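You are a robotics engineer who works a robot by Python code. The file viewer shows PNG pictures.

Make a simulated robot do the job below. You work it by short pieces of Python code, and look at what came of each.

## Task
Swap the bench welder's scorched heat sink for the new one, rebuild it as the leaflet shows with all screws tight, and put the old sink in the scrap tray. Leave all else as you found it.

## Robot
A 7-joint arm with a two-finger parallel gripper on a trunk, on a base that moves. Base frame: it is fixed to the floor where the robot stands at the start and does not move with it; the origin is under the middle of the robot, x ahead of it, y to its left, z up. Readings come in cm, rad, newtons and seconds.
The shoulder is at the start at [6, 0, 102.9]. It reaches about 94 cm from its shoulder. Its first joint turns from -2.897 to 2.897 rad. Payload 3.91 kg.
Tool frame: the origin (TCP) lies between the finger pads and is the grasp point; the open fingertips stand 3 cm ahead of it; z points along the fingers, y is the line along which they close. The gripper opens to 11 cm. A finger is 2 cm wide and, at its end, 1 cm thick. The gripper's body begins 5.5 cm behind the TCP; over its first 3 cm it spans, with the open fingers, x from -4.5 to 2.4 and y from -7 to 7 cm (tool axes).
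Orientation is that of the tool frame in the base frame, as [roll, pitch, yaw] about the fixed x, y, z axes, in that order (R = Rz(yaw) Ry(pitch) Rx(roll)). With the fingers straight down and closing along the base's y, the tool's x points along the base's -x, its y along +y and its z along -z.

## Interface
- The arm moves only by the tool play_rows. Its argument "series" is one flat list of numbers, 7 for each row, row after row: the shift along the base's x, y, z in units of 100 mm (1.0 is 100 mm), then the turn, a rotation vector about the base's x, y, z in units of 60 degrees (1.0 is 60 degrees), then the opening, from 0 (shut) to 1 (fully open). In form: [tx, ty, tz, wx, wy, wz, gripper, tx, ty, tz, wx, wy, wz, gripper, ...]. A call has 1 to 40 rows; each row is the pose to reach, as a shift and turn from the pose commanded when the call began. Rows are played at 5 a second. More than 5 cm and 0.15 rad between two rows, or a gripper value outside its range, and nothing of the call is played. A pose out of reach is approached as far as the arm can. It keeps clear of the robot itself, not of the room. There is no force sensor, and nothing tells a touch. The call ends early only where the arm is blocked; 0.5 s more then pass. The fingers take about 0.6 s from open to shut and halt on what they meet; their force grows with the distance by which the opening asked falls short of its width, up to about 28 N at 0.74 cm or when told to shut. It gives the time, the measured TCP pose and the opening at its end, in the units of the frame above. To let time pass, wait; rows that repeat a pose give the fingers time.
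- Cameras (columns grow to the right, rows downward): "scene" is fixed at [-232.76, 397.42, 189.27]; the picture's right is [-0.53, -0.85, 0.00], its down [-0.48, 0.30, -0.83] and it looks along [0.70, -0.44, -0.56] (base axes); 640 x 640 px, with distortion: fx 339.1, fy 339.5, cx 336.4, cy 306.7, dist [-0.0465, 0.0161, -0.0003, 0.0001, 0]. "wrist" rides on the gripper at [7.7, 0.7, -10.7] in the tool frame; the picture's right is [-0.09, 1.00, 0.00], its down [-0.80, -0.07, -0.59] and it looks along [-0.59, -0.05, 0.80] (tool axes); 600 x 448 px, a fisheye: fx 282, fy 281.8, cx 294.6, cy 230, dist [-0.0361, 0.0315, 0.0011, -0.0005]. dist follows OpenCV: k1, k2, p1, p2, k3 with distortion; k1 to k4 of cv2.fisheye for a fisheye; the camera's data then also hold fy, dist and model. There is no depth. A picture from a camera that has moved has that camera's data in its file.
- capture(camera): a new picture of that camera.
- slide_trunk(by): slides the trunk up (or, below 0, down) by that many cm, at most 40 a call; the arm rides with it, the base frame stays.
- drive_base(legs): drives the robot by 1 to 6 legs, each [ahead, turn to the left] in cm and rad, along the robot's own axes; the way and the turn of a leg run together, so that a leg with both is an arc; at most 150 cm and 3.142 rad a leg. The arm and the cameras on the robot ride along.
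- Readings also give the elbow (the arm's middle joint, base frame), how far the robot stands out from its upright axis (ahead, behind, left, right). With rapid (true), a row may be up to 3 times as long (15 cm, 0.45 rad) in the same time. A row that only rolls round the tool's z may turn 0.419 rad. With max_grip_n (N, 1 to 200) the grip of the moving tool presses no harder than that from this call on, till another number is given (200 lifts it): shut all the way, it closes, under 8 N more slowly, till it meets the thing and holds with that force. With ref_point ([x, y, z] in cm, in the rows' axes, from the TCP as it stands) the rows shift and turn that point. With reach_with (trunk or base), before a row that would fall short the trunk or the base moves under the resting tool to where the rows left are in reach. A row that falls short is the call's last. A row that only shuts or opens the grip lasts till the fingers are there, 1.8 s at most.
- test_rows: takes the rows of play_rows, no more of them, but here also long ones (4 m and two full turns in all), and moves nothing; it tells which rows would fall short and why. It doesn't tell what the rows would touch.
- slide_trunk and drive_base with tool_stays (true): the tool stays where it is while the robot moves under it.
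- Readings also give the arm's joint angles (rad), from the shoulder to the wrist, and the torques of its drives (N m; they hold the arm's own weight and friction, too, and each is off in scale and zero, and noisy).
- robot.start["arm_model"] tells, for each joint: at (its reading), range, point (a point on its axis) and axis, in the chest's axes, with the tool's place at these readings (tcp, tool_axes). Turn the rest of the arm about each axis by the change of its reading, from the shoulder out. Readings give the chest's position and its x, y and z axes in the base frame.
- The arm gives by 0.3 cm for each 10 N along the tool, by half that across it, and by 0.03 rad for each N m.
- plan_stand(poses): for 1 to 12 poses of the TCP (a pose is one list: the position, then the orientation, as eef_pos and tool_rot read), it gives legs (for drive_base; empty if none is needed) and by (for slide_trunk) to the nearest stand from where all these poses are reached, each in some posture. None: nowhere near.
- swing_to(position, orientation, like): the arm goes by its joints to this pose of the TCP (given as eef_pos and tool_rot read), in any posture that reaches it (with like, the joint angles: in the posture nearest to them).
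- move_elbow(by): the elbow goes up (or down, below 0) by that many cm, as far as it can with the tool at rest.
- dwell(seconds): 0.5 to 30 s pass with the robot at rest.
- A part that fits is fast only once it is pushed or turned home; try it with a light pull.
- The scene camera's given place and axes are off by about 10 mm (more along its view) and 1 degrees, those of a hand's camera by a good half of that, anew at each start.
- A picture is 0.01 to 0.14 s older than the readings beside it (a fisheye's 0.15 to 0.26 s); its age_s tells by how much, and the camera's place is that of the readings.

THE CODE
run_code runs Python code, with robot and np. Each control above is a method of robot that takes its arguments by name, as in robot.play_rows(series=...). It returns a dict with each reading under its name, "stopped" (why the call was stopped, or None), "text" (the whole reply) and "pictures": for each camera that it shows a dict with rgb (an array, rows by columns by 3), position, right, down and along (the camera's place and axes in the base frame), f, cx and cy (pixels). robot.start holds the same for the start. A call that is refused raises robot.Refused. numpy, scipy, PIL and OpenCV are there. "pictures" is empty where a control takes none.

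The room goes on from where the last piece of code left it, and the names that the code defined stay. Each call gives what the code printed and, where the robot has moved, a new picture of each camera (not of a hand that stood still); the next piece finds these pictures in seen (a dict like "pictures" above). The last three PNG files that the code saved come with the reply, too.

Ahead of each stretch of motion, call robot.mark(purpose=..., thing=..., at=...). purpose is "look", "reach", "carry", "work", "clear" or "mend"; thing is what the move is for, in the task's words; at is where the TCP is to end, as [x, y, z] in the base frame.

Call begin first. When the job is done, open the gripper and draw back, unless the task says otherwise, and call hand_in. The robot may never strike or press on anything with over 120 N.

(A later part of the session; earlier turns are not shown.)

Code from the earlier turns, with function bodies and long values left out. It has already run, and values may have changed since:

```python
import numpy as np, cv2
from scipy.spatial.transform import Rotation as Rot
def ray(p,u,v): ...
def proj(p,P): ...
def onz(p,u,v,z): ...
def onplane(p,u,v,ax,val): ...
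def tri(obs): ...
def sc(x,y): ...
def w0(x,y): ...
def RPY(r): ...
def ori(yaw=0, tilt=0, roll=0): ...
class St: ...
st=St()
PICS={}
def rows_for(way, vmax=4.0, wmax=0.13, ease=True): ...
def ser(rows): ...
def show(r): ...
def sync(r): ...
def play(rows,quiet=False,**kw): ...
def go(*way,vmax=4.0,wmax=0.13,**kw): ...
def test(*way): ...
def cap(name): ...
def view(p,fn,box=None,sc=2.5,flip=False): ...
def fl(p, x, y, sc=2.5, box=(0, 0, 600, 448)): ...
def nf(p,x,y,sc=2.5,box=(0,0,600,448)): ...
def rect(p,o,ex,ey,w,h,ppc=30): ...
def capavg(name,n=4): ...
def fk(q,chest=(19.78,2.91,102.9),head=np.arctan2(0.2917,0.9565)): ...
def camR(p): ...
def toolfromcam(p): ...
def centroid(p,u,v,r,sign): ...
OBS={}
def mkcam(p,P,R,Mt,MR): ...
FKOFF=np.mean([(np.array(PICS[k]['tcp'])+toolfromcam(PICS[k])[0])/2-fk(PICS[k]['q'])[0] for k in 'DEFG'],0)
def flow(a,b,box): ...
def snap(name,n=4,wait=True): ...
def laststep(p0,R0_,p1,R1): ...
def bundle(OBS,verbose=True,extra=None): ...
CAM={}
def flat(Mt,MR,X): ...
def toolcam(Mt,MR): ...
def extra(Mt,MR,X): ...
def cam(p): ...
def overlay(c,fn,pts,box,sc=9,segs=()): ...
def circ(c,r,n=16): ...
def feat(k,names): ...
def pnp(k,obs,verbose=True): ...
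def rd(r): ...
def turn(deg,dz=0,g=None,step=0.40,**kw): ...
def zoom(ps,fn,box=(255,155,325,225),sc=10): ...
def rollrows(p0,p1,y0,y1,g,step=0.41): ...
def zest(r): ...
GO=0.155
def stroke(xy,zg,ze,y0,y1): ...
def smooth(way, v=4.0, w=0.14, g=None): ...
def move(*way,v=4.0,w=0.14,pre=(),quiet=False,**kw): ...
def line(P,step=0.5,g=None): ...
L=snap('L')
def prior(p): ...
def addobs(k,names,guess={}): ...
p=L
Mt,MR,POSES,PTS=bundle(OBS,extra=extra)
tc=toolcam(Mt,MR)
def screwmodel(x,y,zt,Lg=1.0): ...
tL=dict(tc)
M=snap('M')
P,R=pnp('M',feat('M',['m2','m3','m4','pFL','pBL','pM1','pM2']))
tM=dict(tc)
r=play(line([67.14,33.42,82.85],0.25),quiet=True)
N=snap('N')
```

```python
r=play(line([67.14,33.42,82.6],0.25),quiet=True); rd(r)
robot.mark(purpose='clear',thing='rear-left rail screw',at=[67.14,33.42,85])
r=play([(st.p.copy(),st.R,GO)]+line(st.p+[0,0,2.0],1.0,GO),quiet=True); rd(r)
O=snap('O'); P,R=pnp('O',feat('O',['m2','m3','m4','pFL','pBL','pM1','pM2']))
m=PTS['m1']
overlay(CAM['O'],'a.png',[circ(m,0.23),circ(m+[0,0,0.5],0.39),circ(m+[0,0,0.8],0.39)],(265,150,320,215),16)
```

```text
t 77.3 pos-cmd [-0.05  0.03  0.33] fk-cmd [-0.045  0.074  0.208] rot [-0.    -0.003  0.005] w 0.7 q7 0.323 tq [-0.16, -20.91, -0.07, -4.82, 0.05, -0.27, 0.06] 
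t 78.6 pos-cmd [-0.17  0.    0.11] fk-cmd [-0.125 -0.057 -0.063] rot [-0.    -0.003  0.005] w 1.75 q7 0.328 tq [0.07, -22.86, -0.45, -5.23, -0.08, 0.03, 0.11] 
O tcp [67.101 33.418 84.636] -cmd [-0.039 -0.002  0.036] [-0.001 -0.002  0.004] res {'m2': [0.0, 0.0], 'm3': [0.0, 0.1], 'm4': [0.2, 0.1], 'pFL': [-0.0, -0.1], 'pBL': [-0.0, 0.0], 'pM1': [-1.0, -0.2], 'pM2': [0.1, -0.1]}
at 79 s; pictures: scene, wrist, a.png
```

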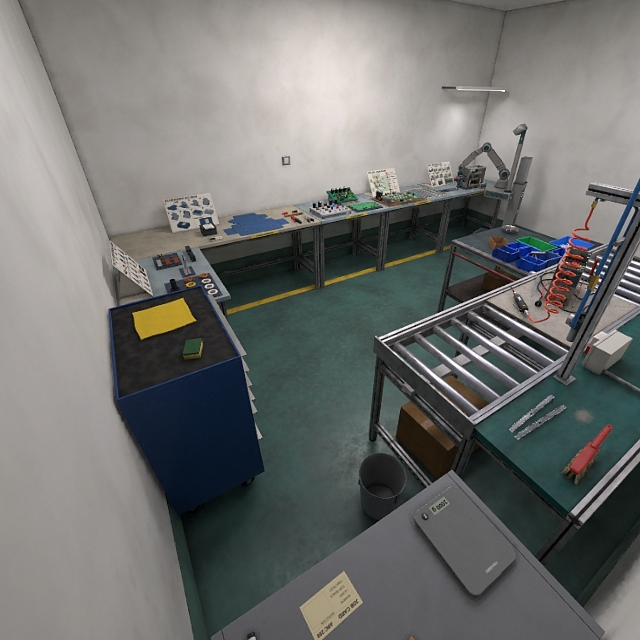

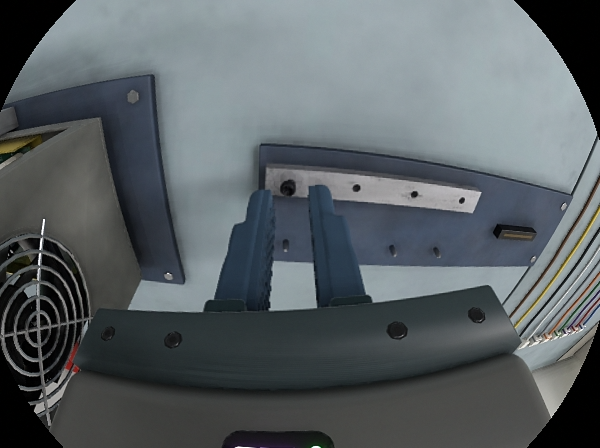

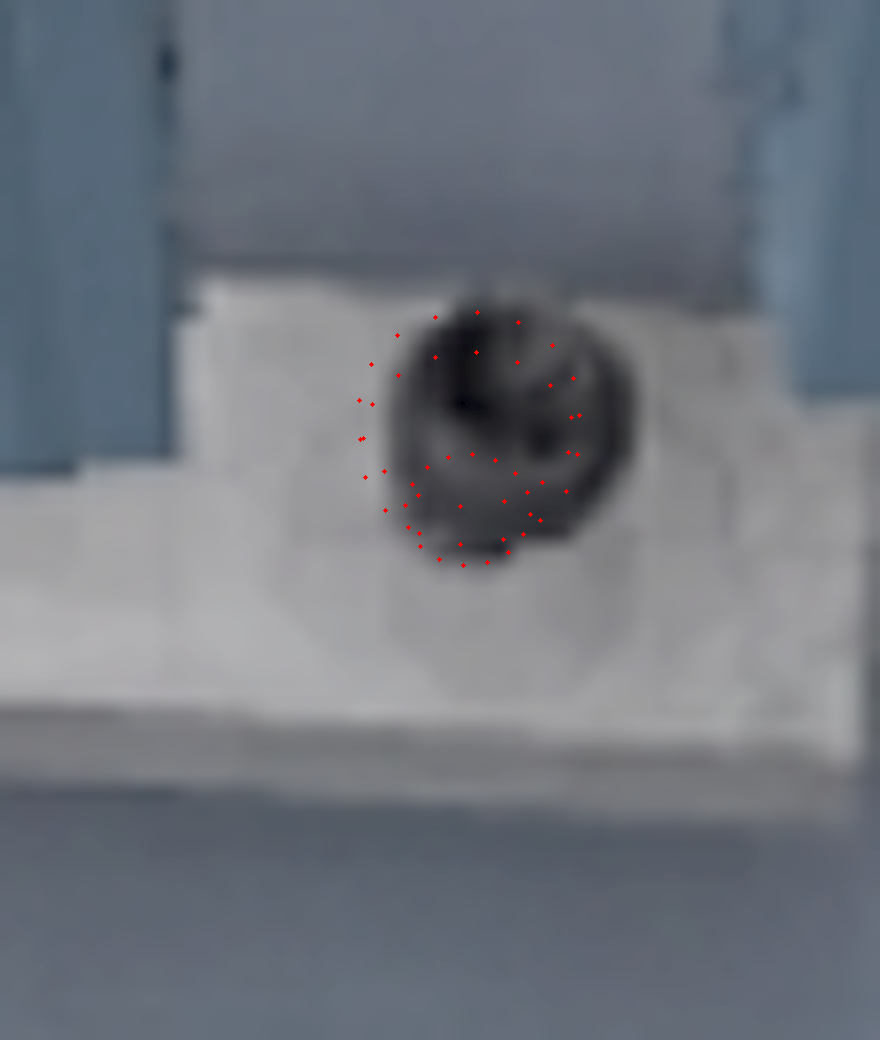

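```python
def tipoff(k,nm,names):
    o=feat(k,names); P,R=pnp(k,o); 
    u,v=o[nm]; X=onz(CAM[k],u,v,102.86); print(nm,'seen at',X,'known',PTS[nm]); return P,R,o
robot.mark(purpose='reach',thing='front-left rail screw',at=[63.8,20.62,105.8])
r=move(([66.5,33,108],-75),([63.8,20.62,109.5],-155),([63.8,20.62,106.4],-170))
Q=snap('Q'); rd(st.last)
P,R,o=tipoff('Q','sFL',['sFL','pFL','pBL','m2','m3','m4','pM1','pM2','hF1','hF2','hB1','sFR'])
sx,sy=PTS['sFL'][:2]
overlay(CAM['Q'],'a.png',[circ([sx,sy,102.72],0.39),circ([sx,sy,103.02],0.39)],(250,150,340,230),12)
```

```text
t 84.4 pos-cmd [-0.07 -0.1   0.  ] fk-cmd [ 0.019 -0.069  0.059] rot [-0.001  0.004  0.001] w 1.75 q7 3.007 tq [0.44, -10.97, -2.05, -6.87, -0.1, -0.1, 0.04] 
   q [-1.159, 0.339, -1.276, 1.923, 0.358, 1.145, 3.007] elbow [30.66, 17.83, 138.65] chest z 102.81
t 84.9 pos-cmd [-0.07 -0.06 -0.01] fk-cmd [-0.002 -0.039  0.01 ] rot [-0.001  0.004  0.003] w 1.75 q7 3.007 tq [-0.18, -10.6, -2.1, -6.86, -0.06, -0.09, 0.07] 
Q tcp [ 63.879  20.649 106.395] -cmd [ 0.079  0.029 -0.005] [-0.     0.005  0.004] res {'sFL': [-0.3, 0.1], 'pFL': [0.1, 0.1], 'pBL': [0.2, 0.1], 'm2': [0.1, -0.0], 'm3': [-0.0, 0.1], 'm4': [0.0, 0.1], 'pM1': [-0.2, -0.0], 'pM2': [-0.0, 0.1], 'hF1': [-0.0, -0.8], 'hF2': [0.0, -0.3], 'hB1': [0.3, -0.0], 'sFR': [-0.1, 0.3]}
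sFL seen at [ 63.799  20.604 102.86 ] known [ 63.786  20.619 102.849]
at 85 s; pictures: scene, wrist, a.png
```

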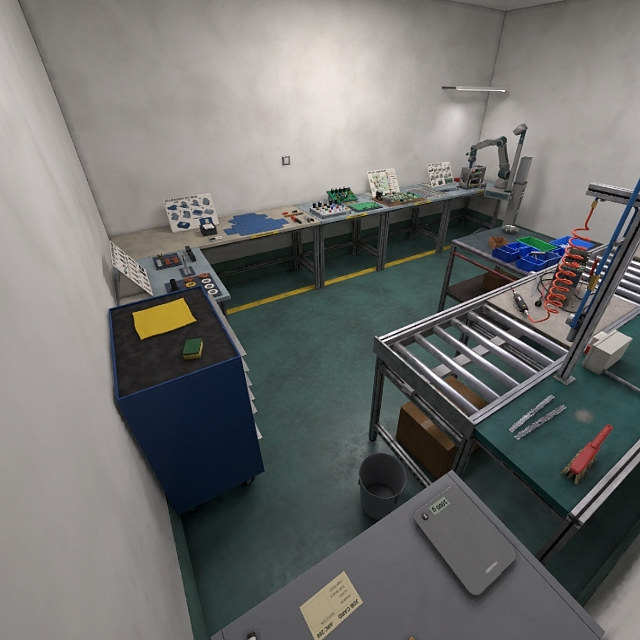

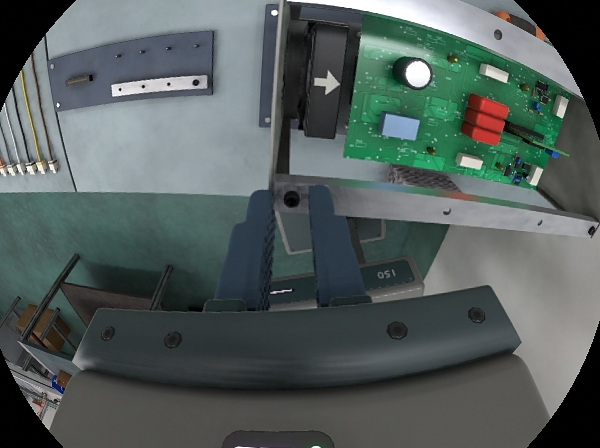

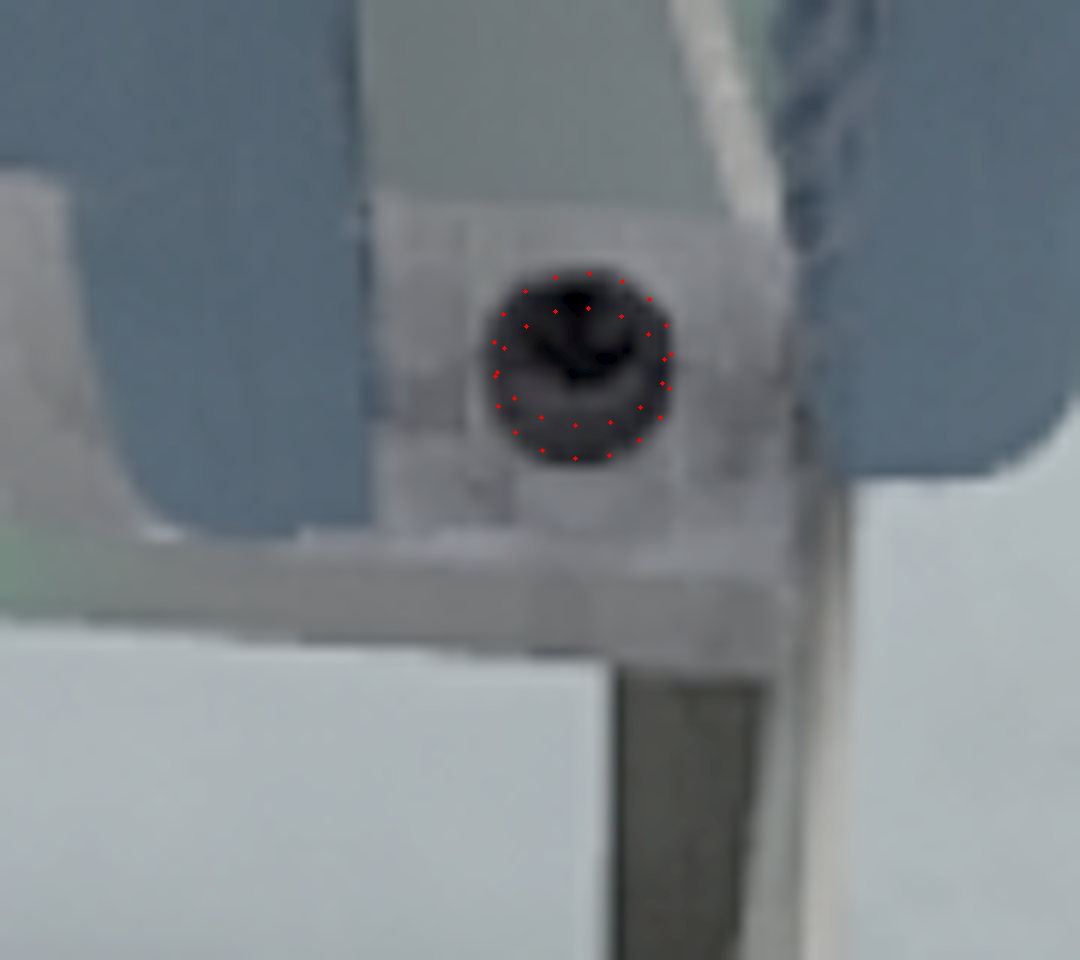

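```python
xy=(63.77,20.62)
r=play(line([*xy,105.8],0.4)+[(np.array([*xy,105.8]),st.R,0.0)],quiet=True); rd(r)
def tq7(n=2):
    v=[st.last['joint torques'][6]]
    for i in range(n): st.last=robot.dwell(seconds=0.5); v.append(st.last['joint torques'][6])
    return v
print('before',tq7(1))
robot.mark(purpose='work',thing='front-left rail screw',at=[*xy,106.4])
r=play(rollrows(st.p,st.p,-170,-166,0.0,0.04),quiet=True); st.yaw=-166; rd(r); print(tq7(2))
r=play(rollrows(st.p,[*xy,105.87],-166,195,0.0),quiet=True); st.yaw=195; rd(r)
turns=365/360
def unscrew(xy,turns,y0,y1,nm,base=None):
    ps=[]
    while turns<7.5:
        zg=105.79+0.07*turns; turns+=(y1-y0)/360
        pull=0.2 if turns>4.7 else 0
        r=stroke(xy,zg,zg+0.07+pull,y0,y1)
        if not pull: base=r['joint torques'][1]; continue
        ps.append(snap(nm+'%d'%len(ps)));rd(st.last)
        tq=(r['joint torques'][1]+st.last['joint torques'][1])/2
        print('turns',turns,'tq2',tq,'base',base)
        if tq>base-1.3: break
    zoom(ps,'a.png',sc=6); return turns
turns=unscrew(xy,turns,-150,195,'Q')
```

```text
t 86.0 pos-cmd [-0.19 -0.06  0.14] fk-cmd [-0.063 -0.014  0.05 ] rot [-0.001  0.003  0.003] w 0.75 q7 2.965 tq [-0.09, -10.13, -2.08, -6.74, 0.19, 0.04, 0.02] 
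before [0.02, 0.06]
t 87.3 pos-cmd [-0.19 -0.06  0.14] fk-cmd [-0.043 -0.084  0.025] rot [-0.002  0.002 -0.003] w 0.75 q7 2.869 tq [0.25, -10.87, -2.59, -6.6, -0.03, -0.11, 0.04] 
[0.04, 0.03, 0.06]
t 93.0 pos-cmd [-0.19 -0.05  0.12] fk-cmd [-0.053  0.009 -0.021] rot [-0.004  0.    -0.002] w 0.74 q7 -3.009 tq [-1.21, -13.71, 0.42, -6.99, 0.22, -0.15, 0.06] 
t 100.8 pos-cmd [ 0.01   0.05  -0.051] fk-cmd [ 0.06  -0.034  0.078] rot [-0.003  0.    -0.001] w 0.78 q7 -3.004 tq [-1.75, -14.84, 1.1, -6.22, 0.29, 0.06, 0.03] 
t 109.0 pos-cmd [-0.09  -0.09   0.122] fk-cmd [-0.019 -0.054  0.111] rot [-0.002 -0.006  0.001] w 0.78 q7 -3.007 tq [-0.26, -14.64, 0.82, -6.9, 0.2, -0.17, 0.07] 
t 116.9 pos-cmd [-0.09  -0.08   0.075] fk-cmd [ 0.041 -0.074  0.018] rot [-0.006  0.001  0.004] w 0.79 q7 -2.998 tq [-0.52, -14.66, 0.53, -6.65, 0.06, -0.19, 0.11] 
t 124.5 pos-cmd [-0.06   0.01  -0.152] fk-cmd [-0.033 -0.05  -0.045] rot [-0.001 -0.     0.006] w 0.8 q7 -3.005 tq [-0.3, -17.3, 0.44, -8.92, 0.09, -0.33, 0.05] 
t 125.0 pos-cmd [-0.05   0.01  -0.152] fk-cmd [-0.017 -0.044 -0.054] rot [-0.002  0.001  0.   ] w 0.8 q7 -3.002 tq [-0.25, -15.45, 0.46, -8.51, 0.06, -0.22, 0.09] 
turns 4.847222222222222 tq2 -16.375 base -14.66
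t 132.8 pos-cmd [-0.11   0.06   0.151] fk-cmd [ 0.019 -0.004  0.046] rot [-0.004  0.     0.   ] w 0.77 q7 -3.005 tq [-0.64, -14.81, 0.43, -6.78, -0.07, -0.15, 0.08] 
t 133.3 pos-cmd [-0.12   0.07   0.151] fk-cmd [ 0.019 -0.004  0.046] rot [-0.004  0.    -0.001] w 0.77 q7 -3.002 tq [-0.26, -14.22, 0.12, -7.03, -0.01, -0.08, 0.07] 
turns 5.805555555555555 tq2 -14.515 base -14.66
at 133 s; pictures: scene, wrist, a.png
```

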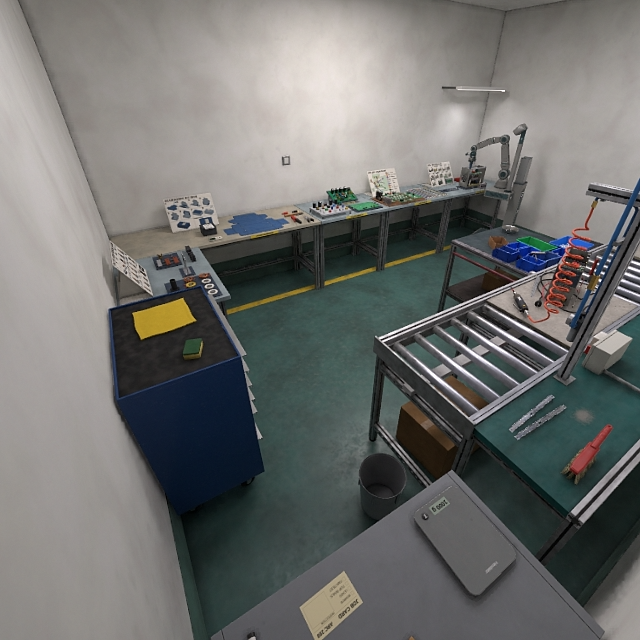

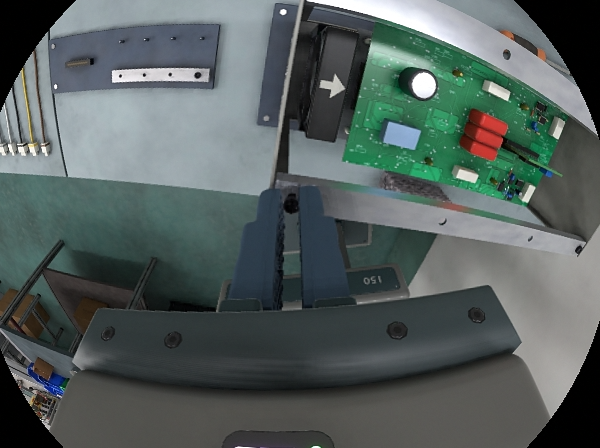

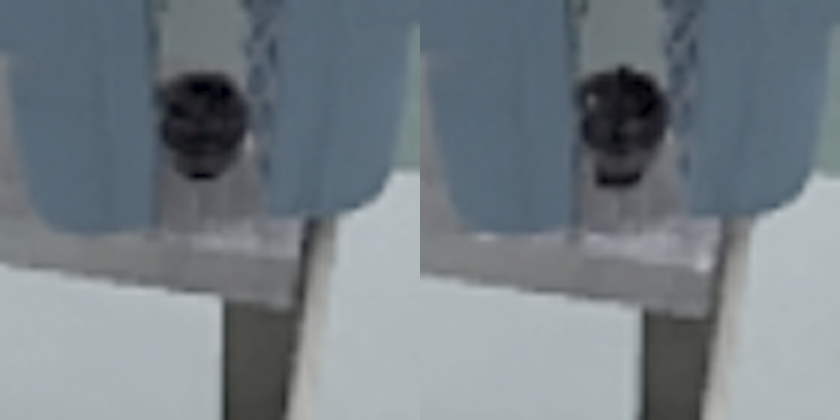

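```python
MATF=['m2','m3','m4','pFL','pBL','pM1','pM2']
def overhole(k,h,names):
    p=snap(k); rd(st.last)
    P,R=pnp(k,feat(k,[n for n in names if n!=h]))
    print('tip',P+R.apply([0,-0.01,4.1]),'hole',PTS[h])
    t=dict(tc);t['rgb']=p['rgb']
    overlay(t,'a.png',screwmodel(0,0,2.7,1.1)+[R.inv().apply(circ(PTS[h],0.23)-P)],(265,160,320,225),16)
    return P,R
robot.mark(purpose='carry',thing='front-left rail screw, to the holder bar',at=[67.14,37.4,82.85])
r=move(([63.9,21.5,110],180),([66.5,36,106],110),([67.14,37.42,86.5],12),([67.14,37.42,83.9],10),pre=line(st.p+[0,0,1.5],0.75))
P,R=overhole('M2','m2',MATF)
```

```text
t 139.1 pos-cmd [-0.1  -0.03  0.  ] fk-cmd [-0.037  0.007 -0.071] rot [ 0.001 -0.001  0.001] w 0.77 q7 0.183 tq [0.23, -24.66, -1.67, -5.11, -0.05, -0.13, -0.03] 
   q [-0.644, 0.752, -0.377, 1.738, 0.393, 0.726, 0.183] elbow [43.29, 27.07, 128.25] chest z 102.93
t 139.6 pos-cmd [-0.1  -0.03  0.04] fk-cmd [-0.005  0.012  0.031] rot [ 0.001 -0.001  0.003] w 0.77 q7 0.183 tq [-0.1, -24.49, -1.68, -5.41, -0.03, -0.01, 0.02] 
M2 tcp [67.146 37.356 83.912] -cmd [ 0.006 -0.064  0.012] [ 0.003 -0.     0.001] res {'m3': [-0.0, 0.1], 'm4': [-0.0, 0.0], 'pFL': [0.1, -0.0], 'pBL': [-0.1, -0.1], 'pM1': [-0.0, 0.3], 'pM2': [0.0, -0.2]}
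tip [67.149 37.36  79.812] hole [67.145 37.382 79.214]
at 140 s; pictures: scene, wrist, a.png
```

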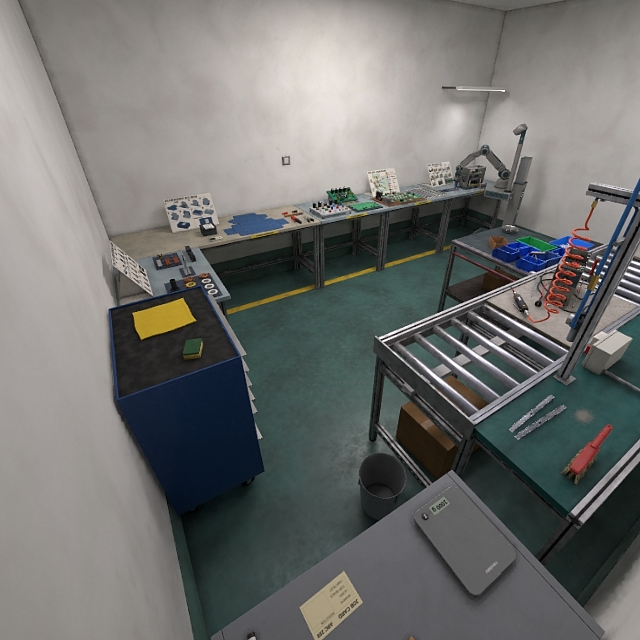

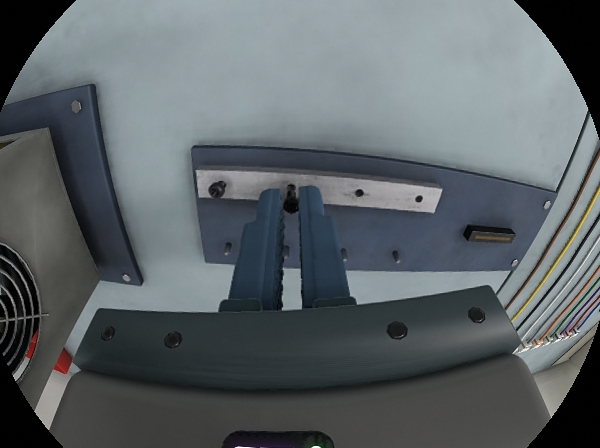

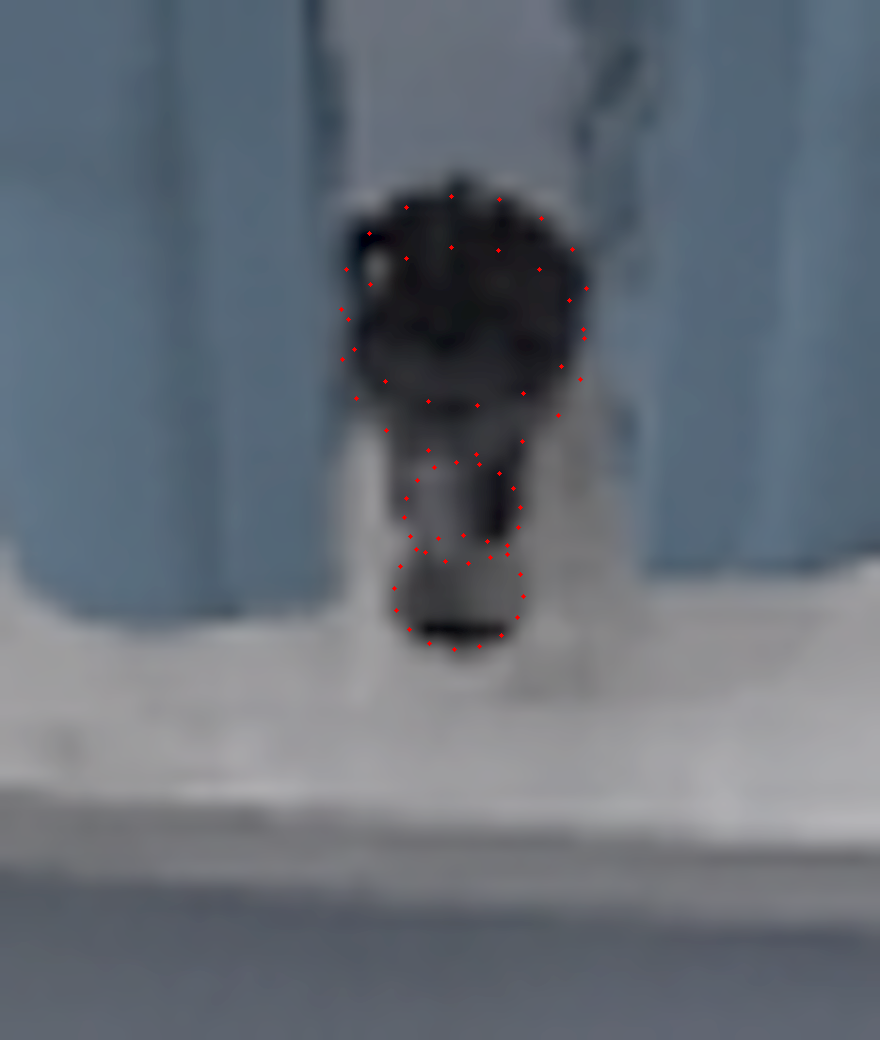

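```python
def setscrew(h,P,R,z=82.85,off=(0,-0.01,4.1)):
    b=st.last['joint torques'][1]
    d=PTS[h]-(P+R.apply(off));tx,ty=st.p[0]+d[0],st.p[1]+d[1]
    r=play(line([tx,ty,83.5],0.4)+[(np.array([tx,ty,zz]),st.R,0.) for zz in np.linspace(83.5,z,4)[1:]],quiet=True); rd(r)
    dz=zest(r)[2]-z; print('dz',dz,'dtq',r['joint torques'][1]-b)
    return dz<0.25 and r['joint torques'][1]-b<3
ok=setscrew('m2',P,R)
if ok:
    robot.mark(purpose='reach',thing='front-right rail screw',at=[63.9,-8.66,105.8])
    r=move(([66.5,35,109],-50),([63.9,-8.66,109.5],-170),([63.9,-8.66,106.5],-185),pre=[(st.p.copy(),st.R,GO)]+line(st.p+[0,0,1.5],0.75,GO))
    Q=snap('R'); rd(st.last)
    P,R,o=tipoff('R','sFR',['sFR','hF1','hF2','hB1','hB2','sBR','pFR'])
    sx,sy=PTS['sFR'][:2]
    overlay(CAM['R'],'a.png',[circ([sx,sy,102.72],0.39),circ([sx,sy,103.02],0.39)],(250,150,340,230),12)
    view(Q,'b.png',(0,0,600,320),3,True)
```

```text
t 140.7 pos-cmd [0.004 0.078 0.72 ] fk-cmd [ 0.095 -0.03   0.441] rot [ 0.002 -0.003  0.003] w 0.77 q7 0.18 tq [0.44, -17.37, -0.56, -3.55, 0.11, -0.53, 0.01] 
dz 0.5110734504392838 dtq 7.119999999999997
at 141 s; pictures: scene, wrist
```

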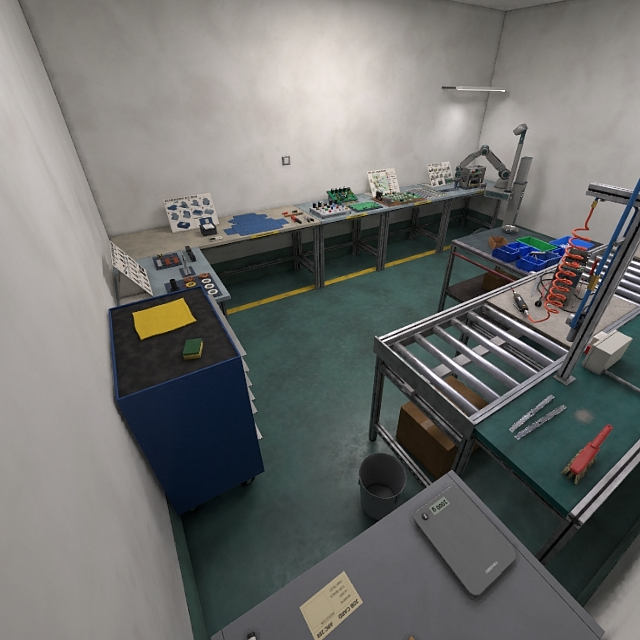

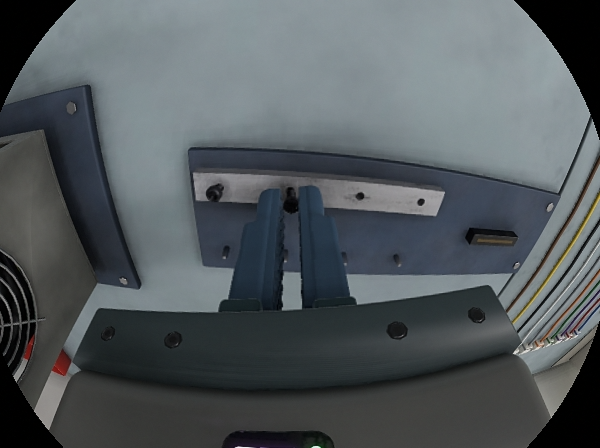

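```python
P,R=overhole('M3','m2',MATF)
zoom([PICS['M2'],PICS['M3']],'b.png',(265,160,320,225),14)
```

```text
t 141.2 pos-cmd [0.004 0.078 0.72 ] fk-cmd [0.118 0.002 0.544] rot [ 0.002 -0.003  0.003] w 0.77 q7 0.18 tq [-0.17, -17.72, -0.83, -3.45, 0.03, -0.41, 0.06] 
M3 tcp [67.181 37.422 83.466] -cmd [ 0.045 -0.02   0.616] [ 0.003 -0.001  0.001] res {'m3': [-0.1, 0.2], 'm4': [-0.0, -0.0], 'pFL': [-0.1, -0.2], 'pBL': [0.1, 0.0], 'pM1': [-0.4, 0.1], 'pM2': [0.3, -0.1]}
tip [67.189 37.426 79.366] hole [67.145 37.382 79.214]
at 141 s; pictures: scene, wrist, a.png, b.png
```

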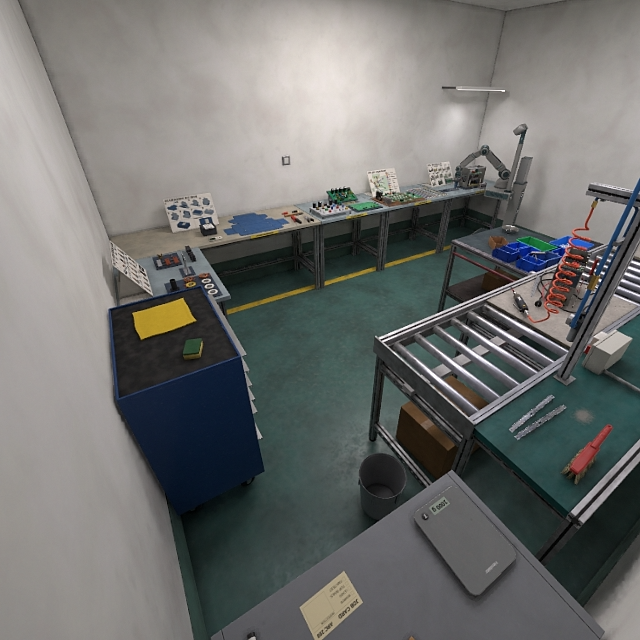

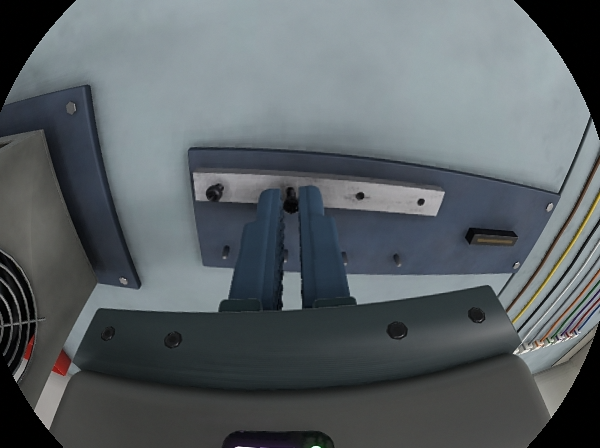

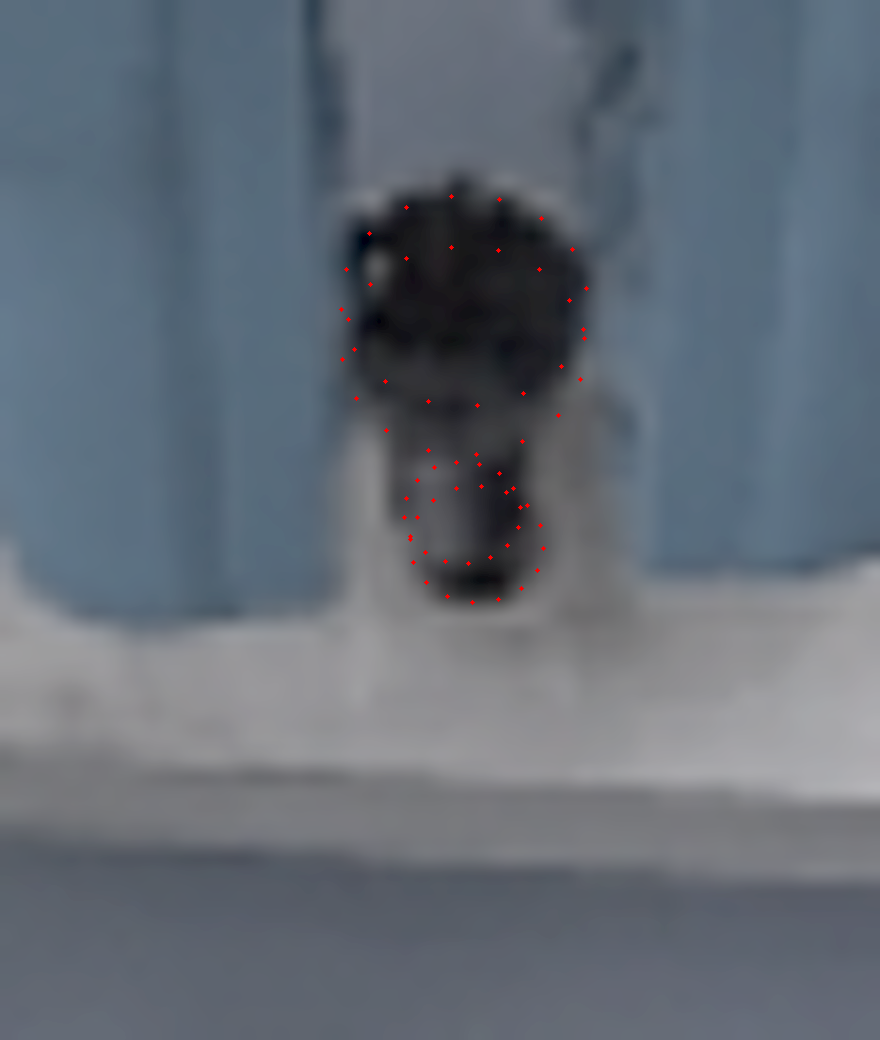

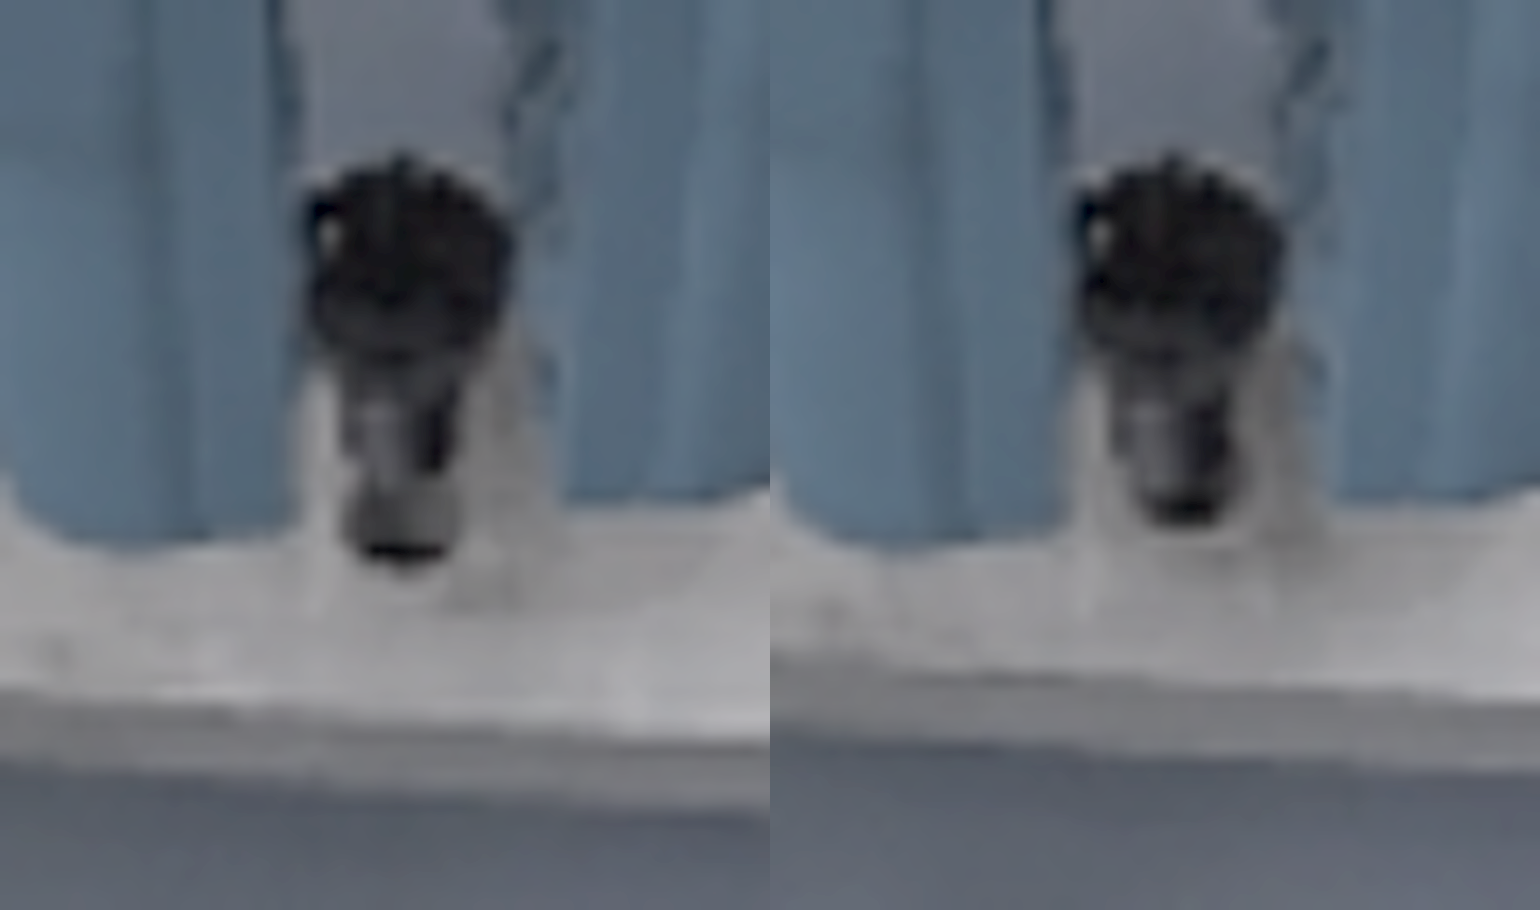

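```python
robot.mark(purpose='mend',thing='front-left rail screw, into the holder bar',at=[67.02,37.37,82.95])
x,y=st.p[:2]
r=play([(np.array(v),st.R,0.) for v in ([x,y,83.4],[x-0.06,y-0.04,83.45],[x-0.12,y-0.07,83.42],[x-0.12,y-0.07,83.25],[x-0.12,y-0.07,83.1])],quiet=True); rd(r)
P,R=overhole('M4','m2',MATF)
```

```text
t 142.5 pos-cmd [-0.006 -0.062  0.03 ] fk-cmd [-0.05  -0.017  0.038] rot [ 0.001 -0.001  0.003] w 0.77 q7 0.18 tq [0.28, -24.16, -1.66, -4.98, 0.1, -0.12, 0.03] 
t 143.0 pos-cmd [-0.016 -0.062  0.03 ] fk-cmd [-0.05  -0.017  0.038] rot [ 0.001 -0.001  0.003] w 0.77 q7 0.18 tq [-0.1, -24.39, -1.56, -4.9, -0.03, -0.08, 0.06] 
M4 tcp [67.033 37.308 83.196] -cmd [ 0.016 -0.064  0.096] [0.002 0.001 0.001] res {'m3': [-0.1, 0.2], 'm4': [0.1, -0.0], 'pFL': [0.1, -0.0], 'pBL': [-0.2, 0.0], 'pM1': [-0.3, -0.3], 'pM2': [0.3, 0.1]}
tip [67.029 37.306 79.096] hole [67.145 37.382 79.214]
at 143 s; pictures: scene, wrist, a.png
```

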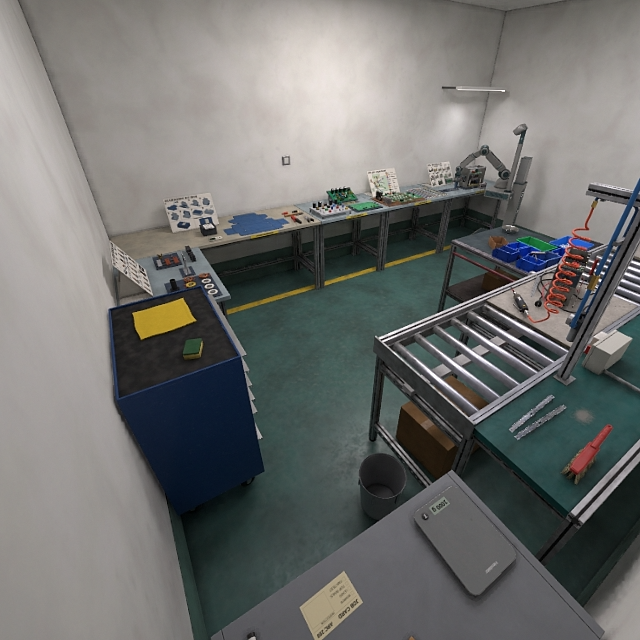

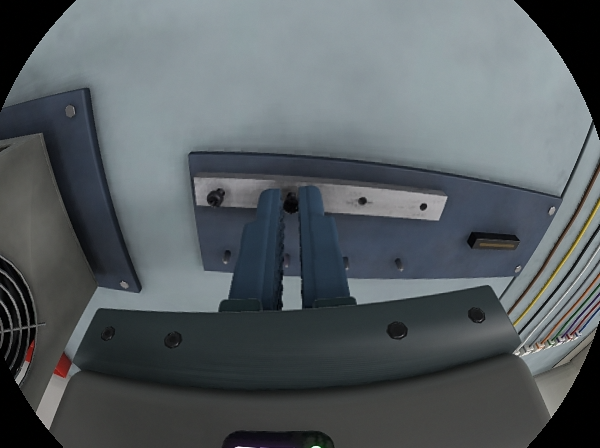

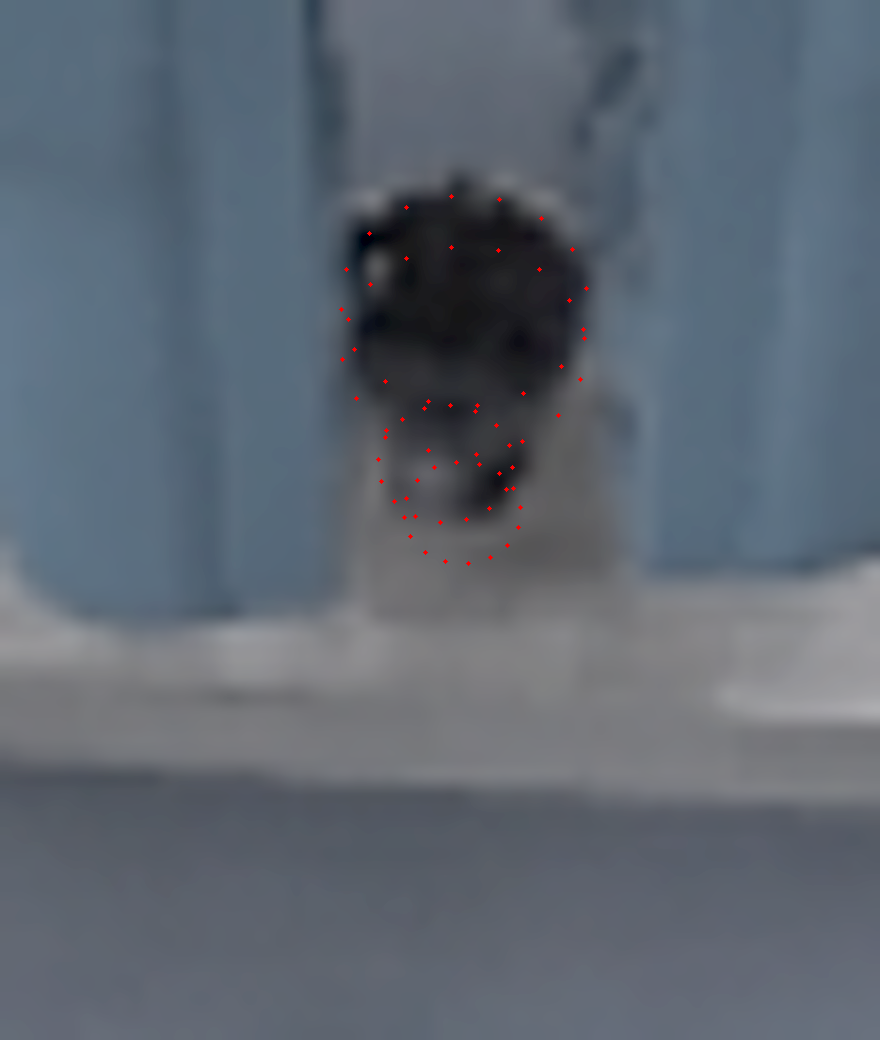

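```python
r=play(line([st.p[0]+0.02,st.p[1]+0.02,82.85],0.25),quiet=True); rd(r)
robot.mark(purpose='reach',thing='front-right rail screw',at=[63.9,-8.66,105.8])
r=move(([66.5,35,109],-50),([63.9,-8.66,109.5],-170),([63.9,-8.66,106.5],-185),pre=[(st.p.copy(),st.R,GO)]+line(st.p+[0,0,1.5],0.75,GO))
Q=snap('R'); rd(st.last)
P,R,o=tipoff('R','sFR',['sFR','hF1','hF2','hB1','hB2','sBR','pFR'])
sx,sy=PTS['sFR'][:2]
overlay(CAM['R'],'a.png',[circ([sx,sy,102.72],0.39),circ([sx,sy,103.02],0.39)],(250,150,340,230),12)
view(Q,'b.png',(0,0,600,320),3,True)
```

```text
t 143.6 pos-cmd [0.004 0.068 0.06 ] fk-cmd [-0.011 -0.101  0.024] rot [ 0.001 -0.001  0.003] w 0.77 q7 0.178 tq [0.0, -24.2, -1.48, -4.9, 0.02, -0.1, 0.02] 
t 150.3 pos-cmd [-0.03 -0.06  0.17] fk-cmd [-0.021 -0.037  0.075] rot [ 0.001  0.001 -0.001] w 1.7 q7 2.457 tq [-0.41, -10.55, -2.75, -6.45, -0.04, -0.17, 0.04] 
   q [-0.534, 0.408, -1.435, 1.948, 0.44, 1.173, 2.457] elbow [38.79, 13.8, 137.56] chest z 102.95
t 150.8 pos-cmd [-0.03 -0.04  0.17] fk-cmd [-0.021 -0.037  0.075] rot [0.001 0.001 0.   ] w 1.7 q7 2.456 tq [-0.15, -10.24, -2.62, -6.69, 0.0, -0.07, 0.02] 
R tcp [ 63.832  -8.491 106.585] -cmd [-0.068  0.169  0.085] [-0.001  0.003 -0.002] res {'sFR': [-0.2, 0.2], 'hF1': [-0.0, 0.4], 'hF2': [-0.7, -0.4], 'hB2': [1.0, 0.0], 'pFR': [0.3, -0.1]}
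sFR seen at [ 63.914  -8.671 102.86 ] known [ 63.902  -8.659 102.851]
at 151 s; pictures: scene, wrist, a.png, b.png
```

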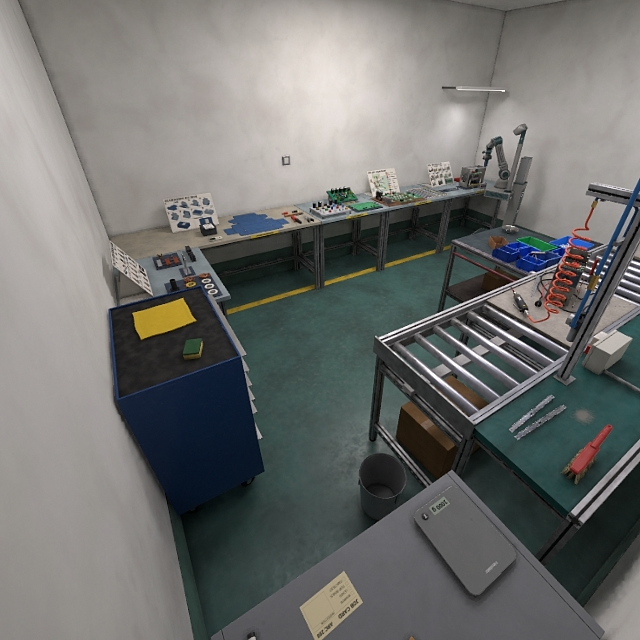

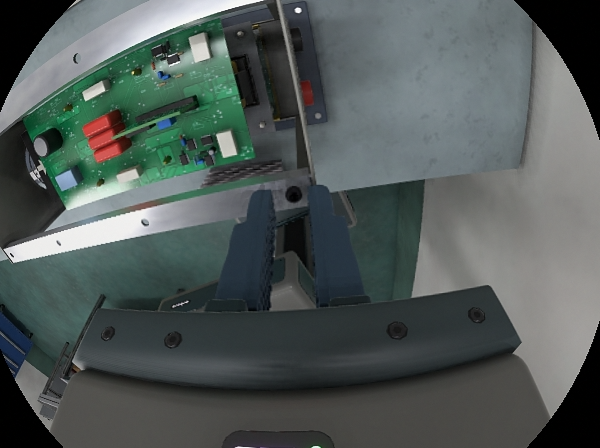

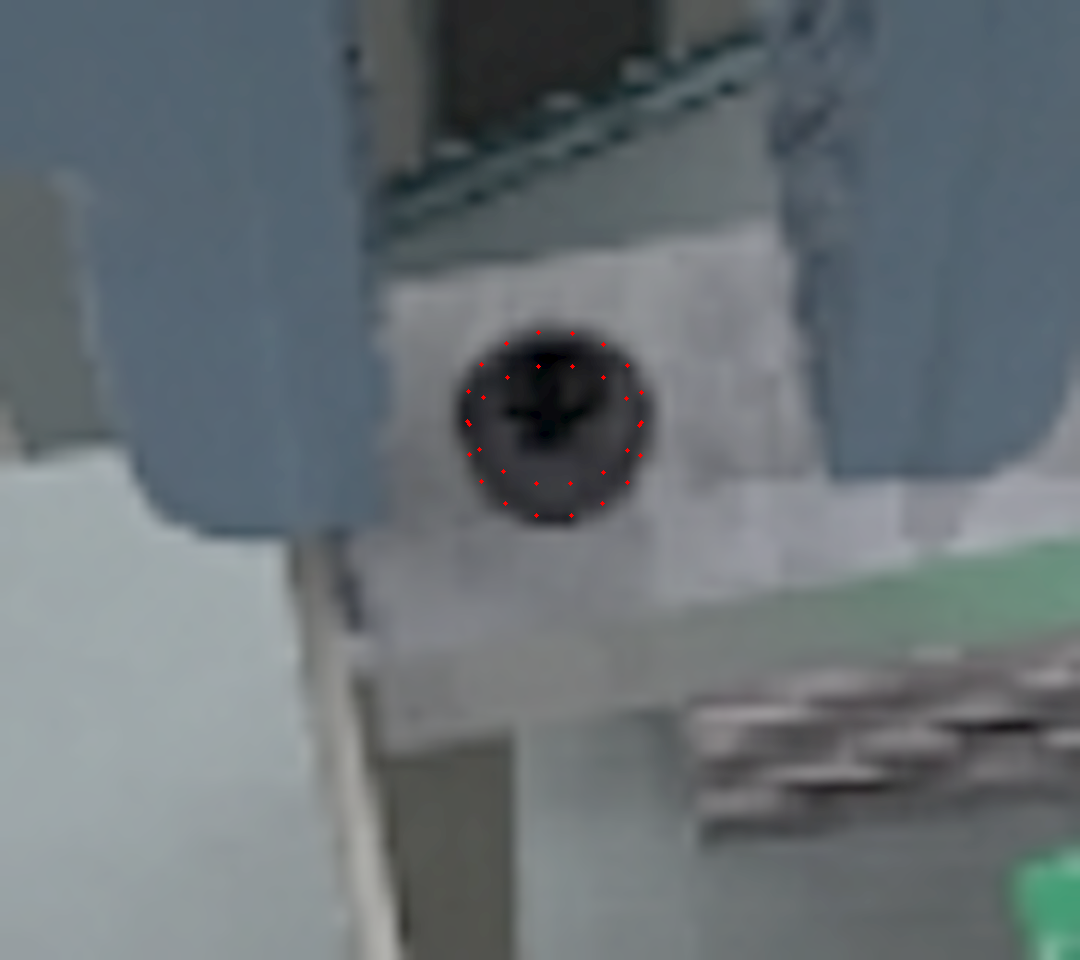

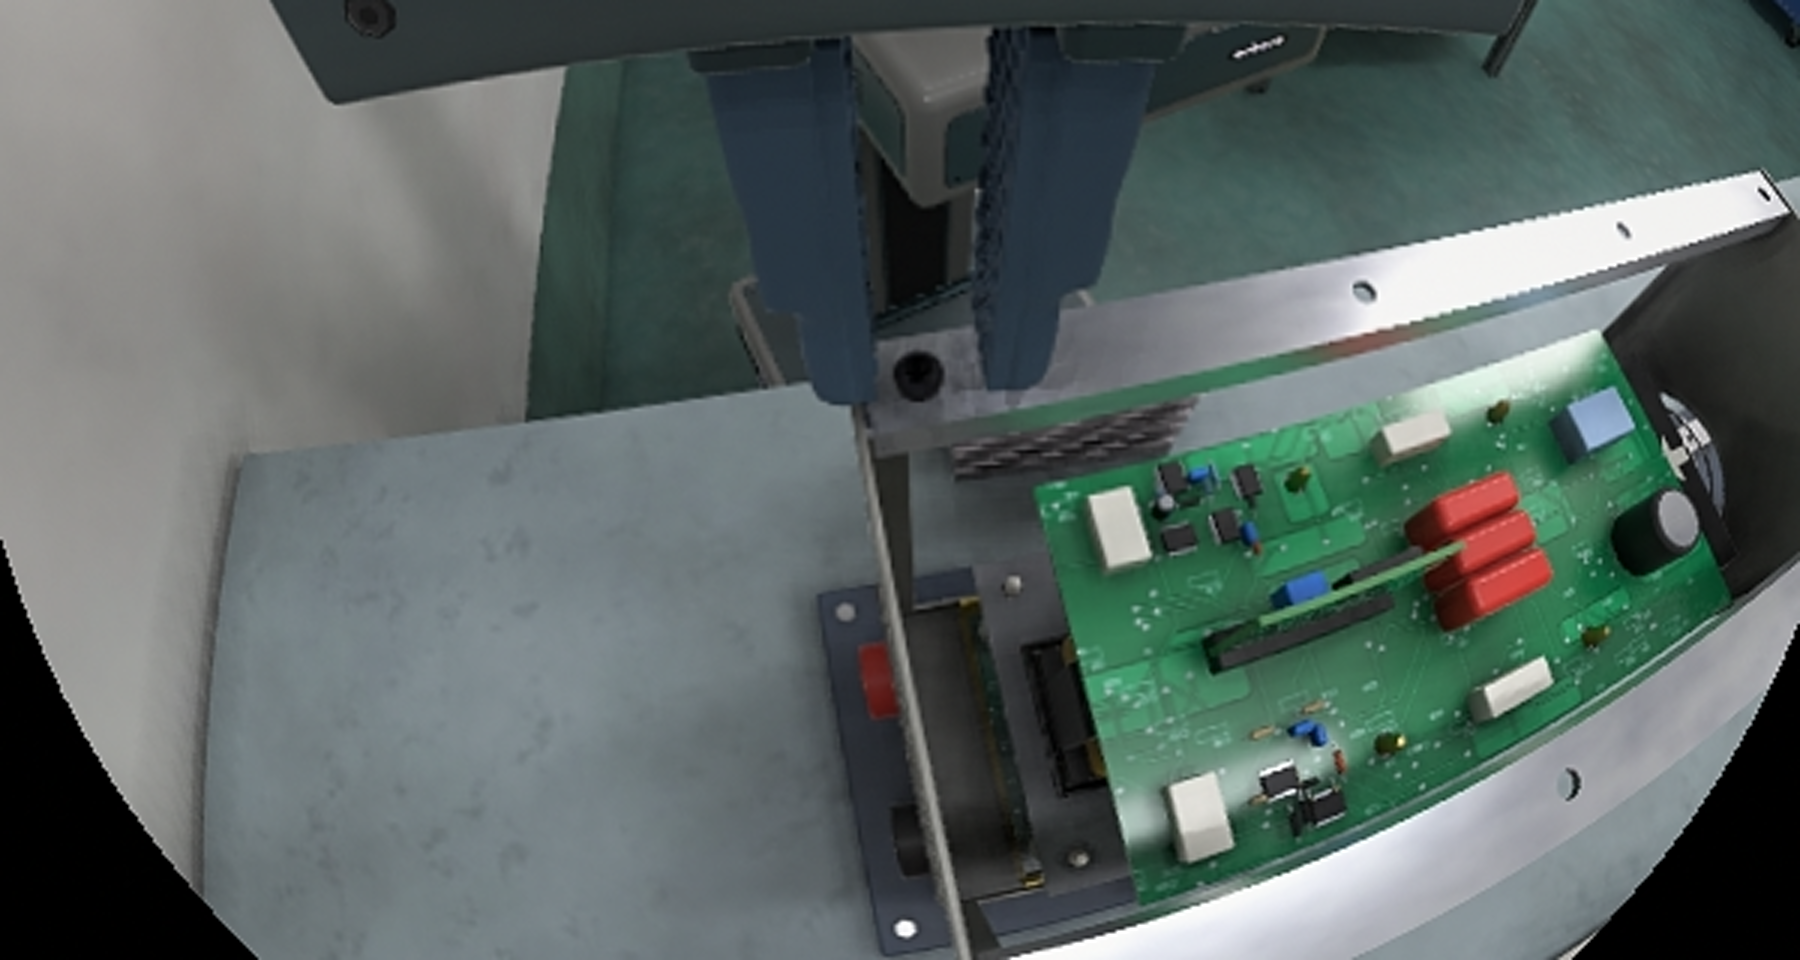

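```python
xy=(63.97,-8.84)
r=play(line([*xy,105.82],0.4)+[(np.array([*xy,105.82]),st.R,0.0)],quiet=True); rd(r)
robot.mark(purpose='work',thing='front-right rail screw',at=[*xy,106.4])
r=play(rollrows(st.p,[*xy,105.9],-185,155,0.0),quiet=True); st.yaw=155; rd(r)
Q=snap('R2'); zoom([Q],'a.png'); view(Q,'b.png',(0,0,600,320),3,True)
turns=340/360
```

```text
t 152.0 pos-cmd [-0.08  0.03  0.06] fk-cmd [-0.001 -0.013  0.019] rot [0.001 0.001 0.   ] w 0.72 q7 2.442 tq [0.42, -10.13, -2.63, -6.58, -0.04, -0.1, 0.02] 
t 157.0 pos-cmd [-0.05 -0.07  0.09] fk-cmd [ 0.003 -0.034  0.038] rot [0.001 0.004 0.   ] w 0.73 q7 -3.012 tq [-0.69, -13.29, 0.09, -7.08, -0.25, -0.01, 0.09]
at 158 s; pictures: scene, wrist, a.png, b.png
```

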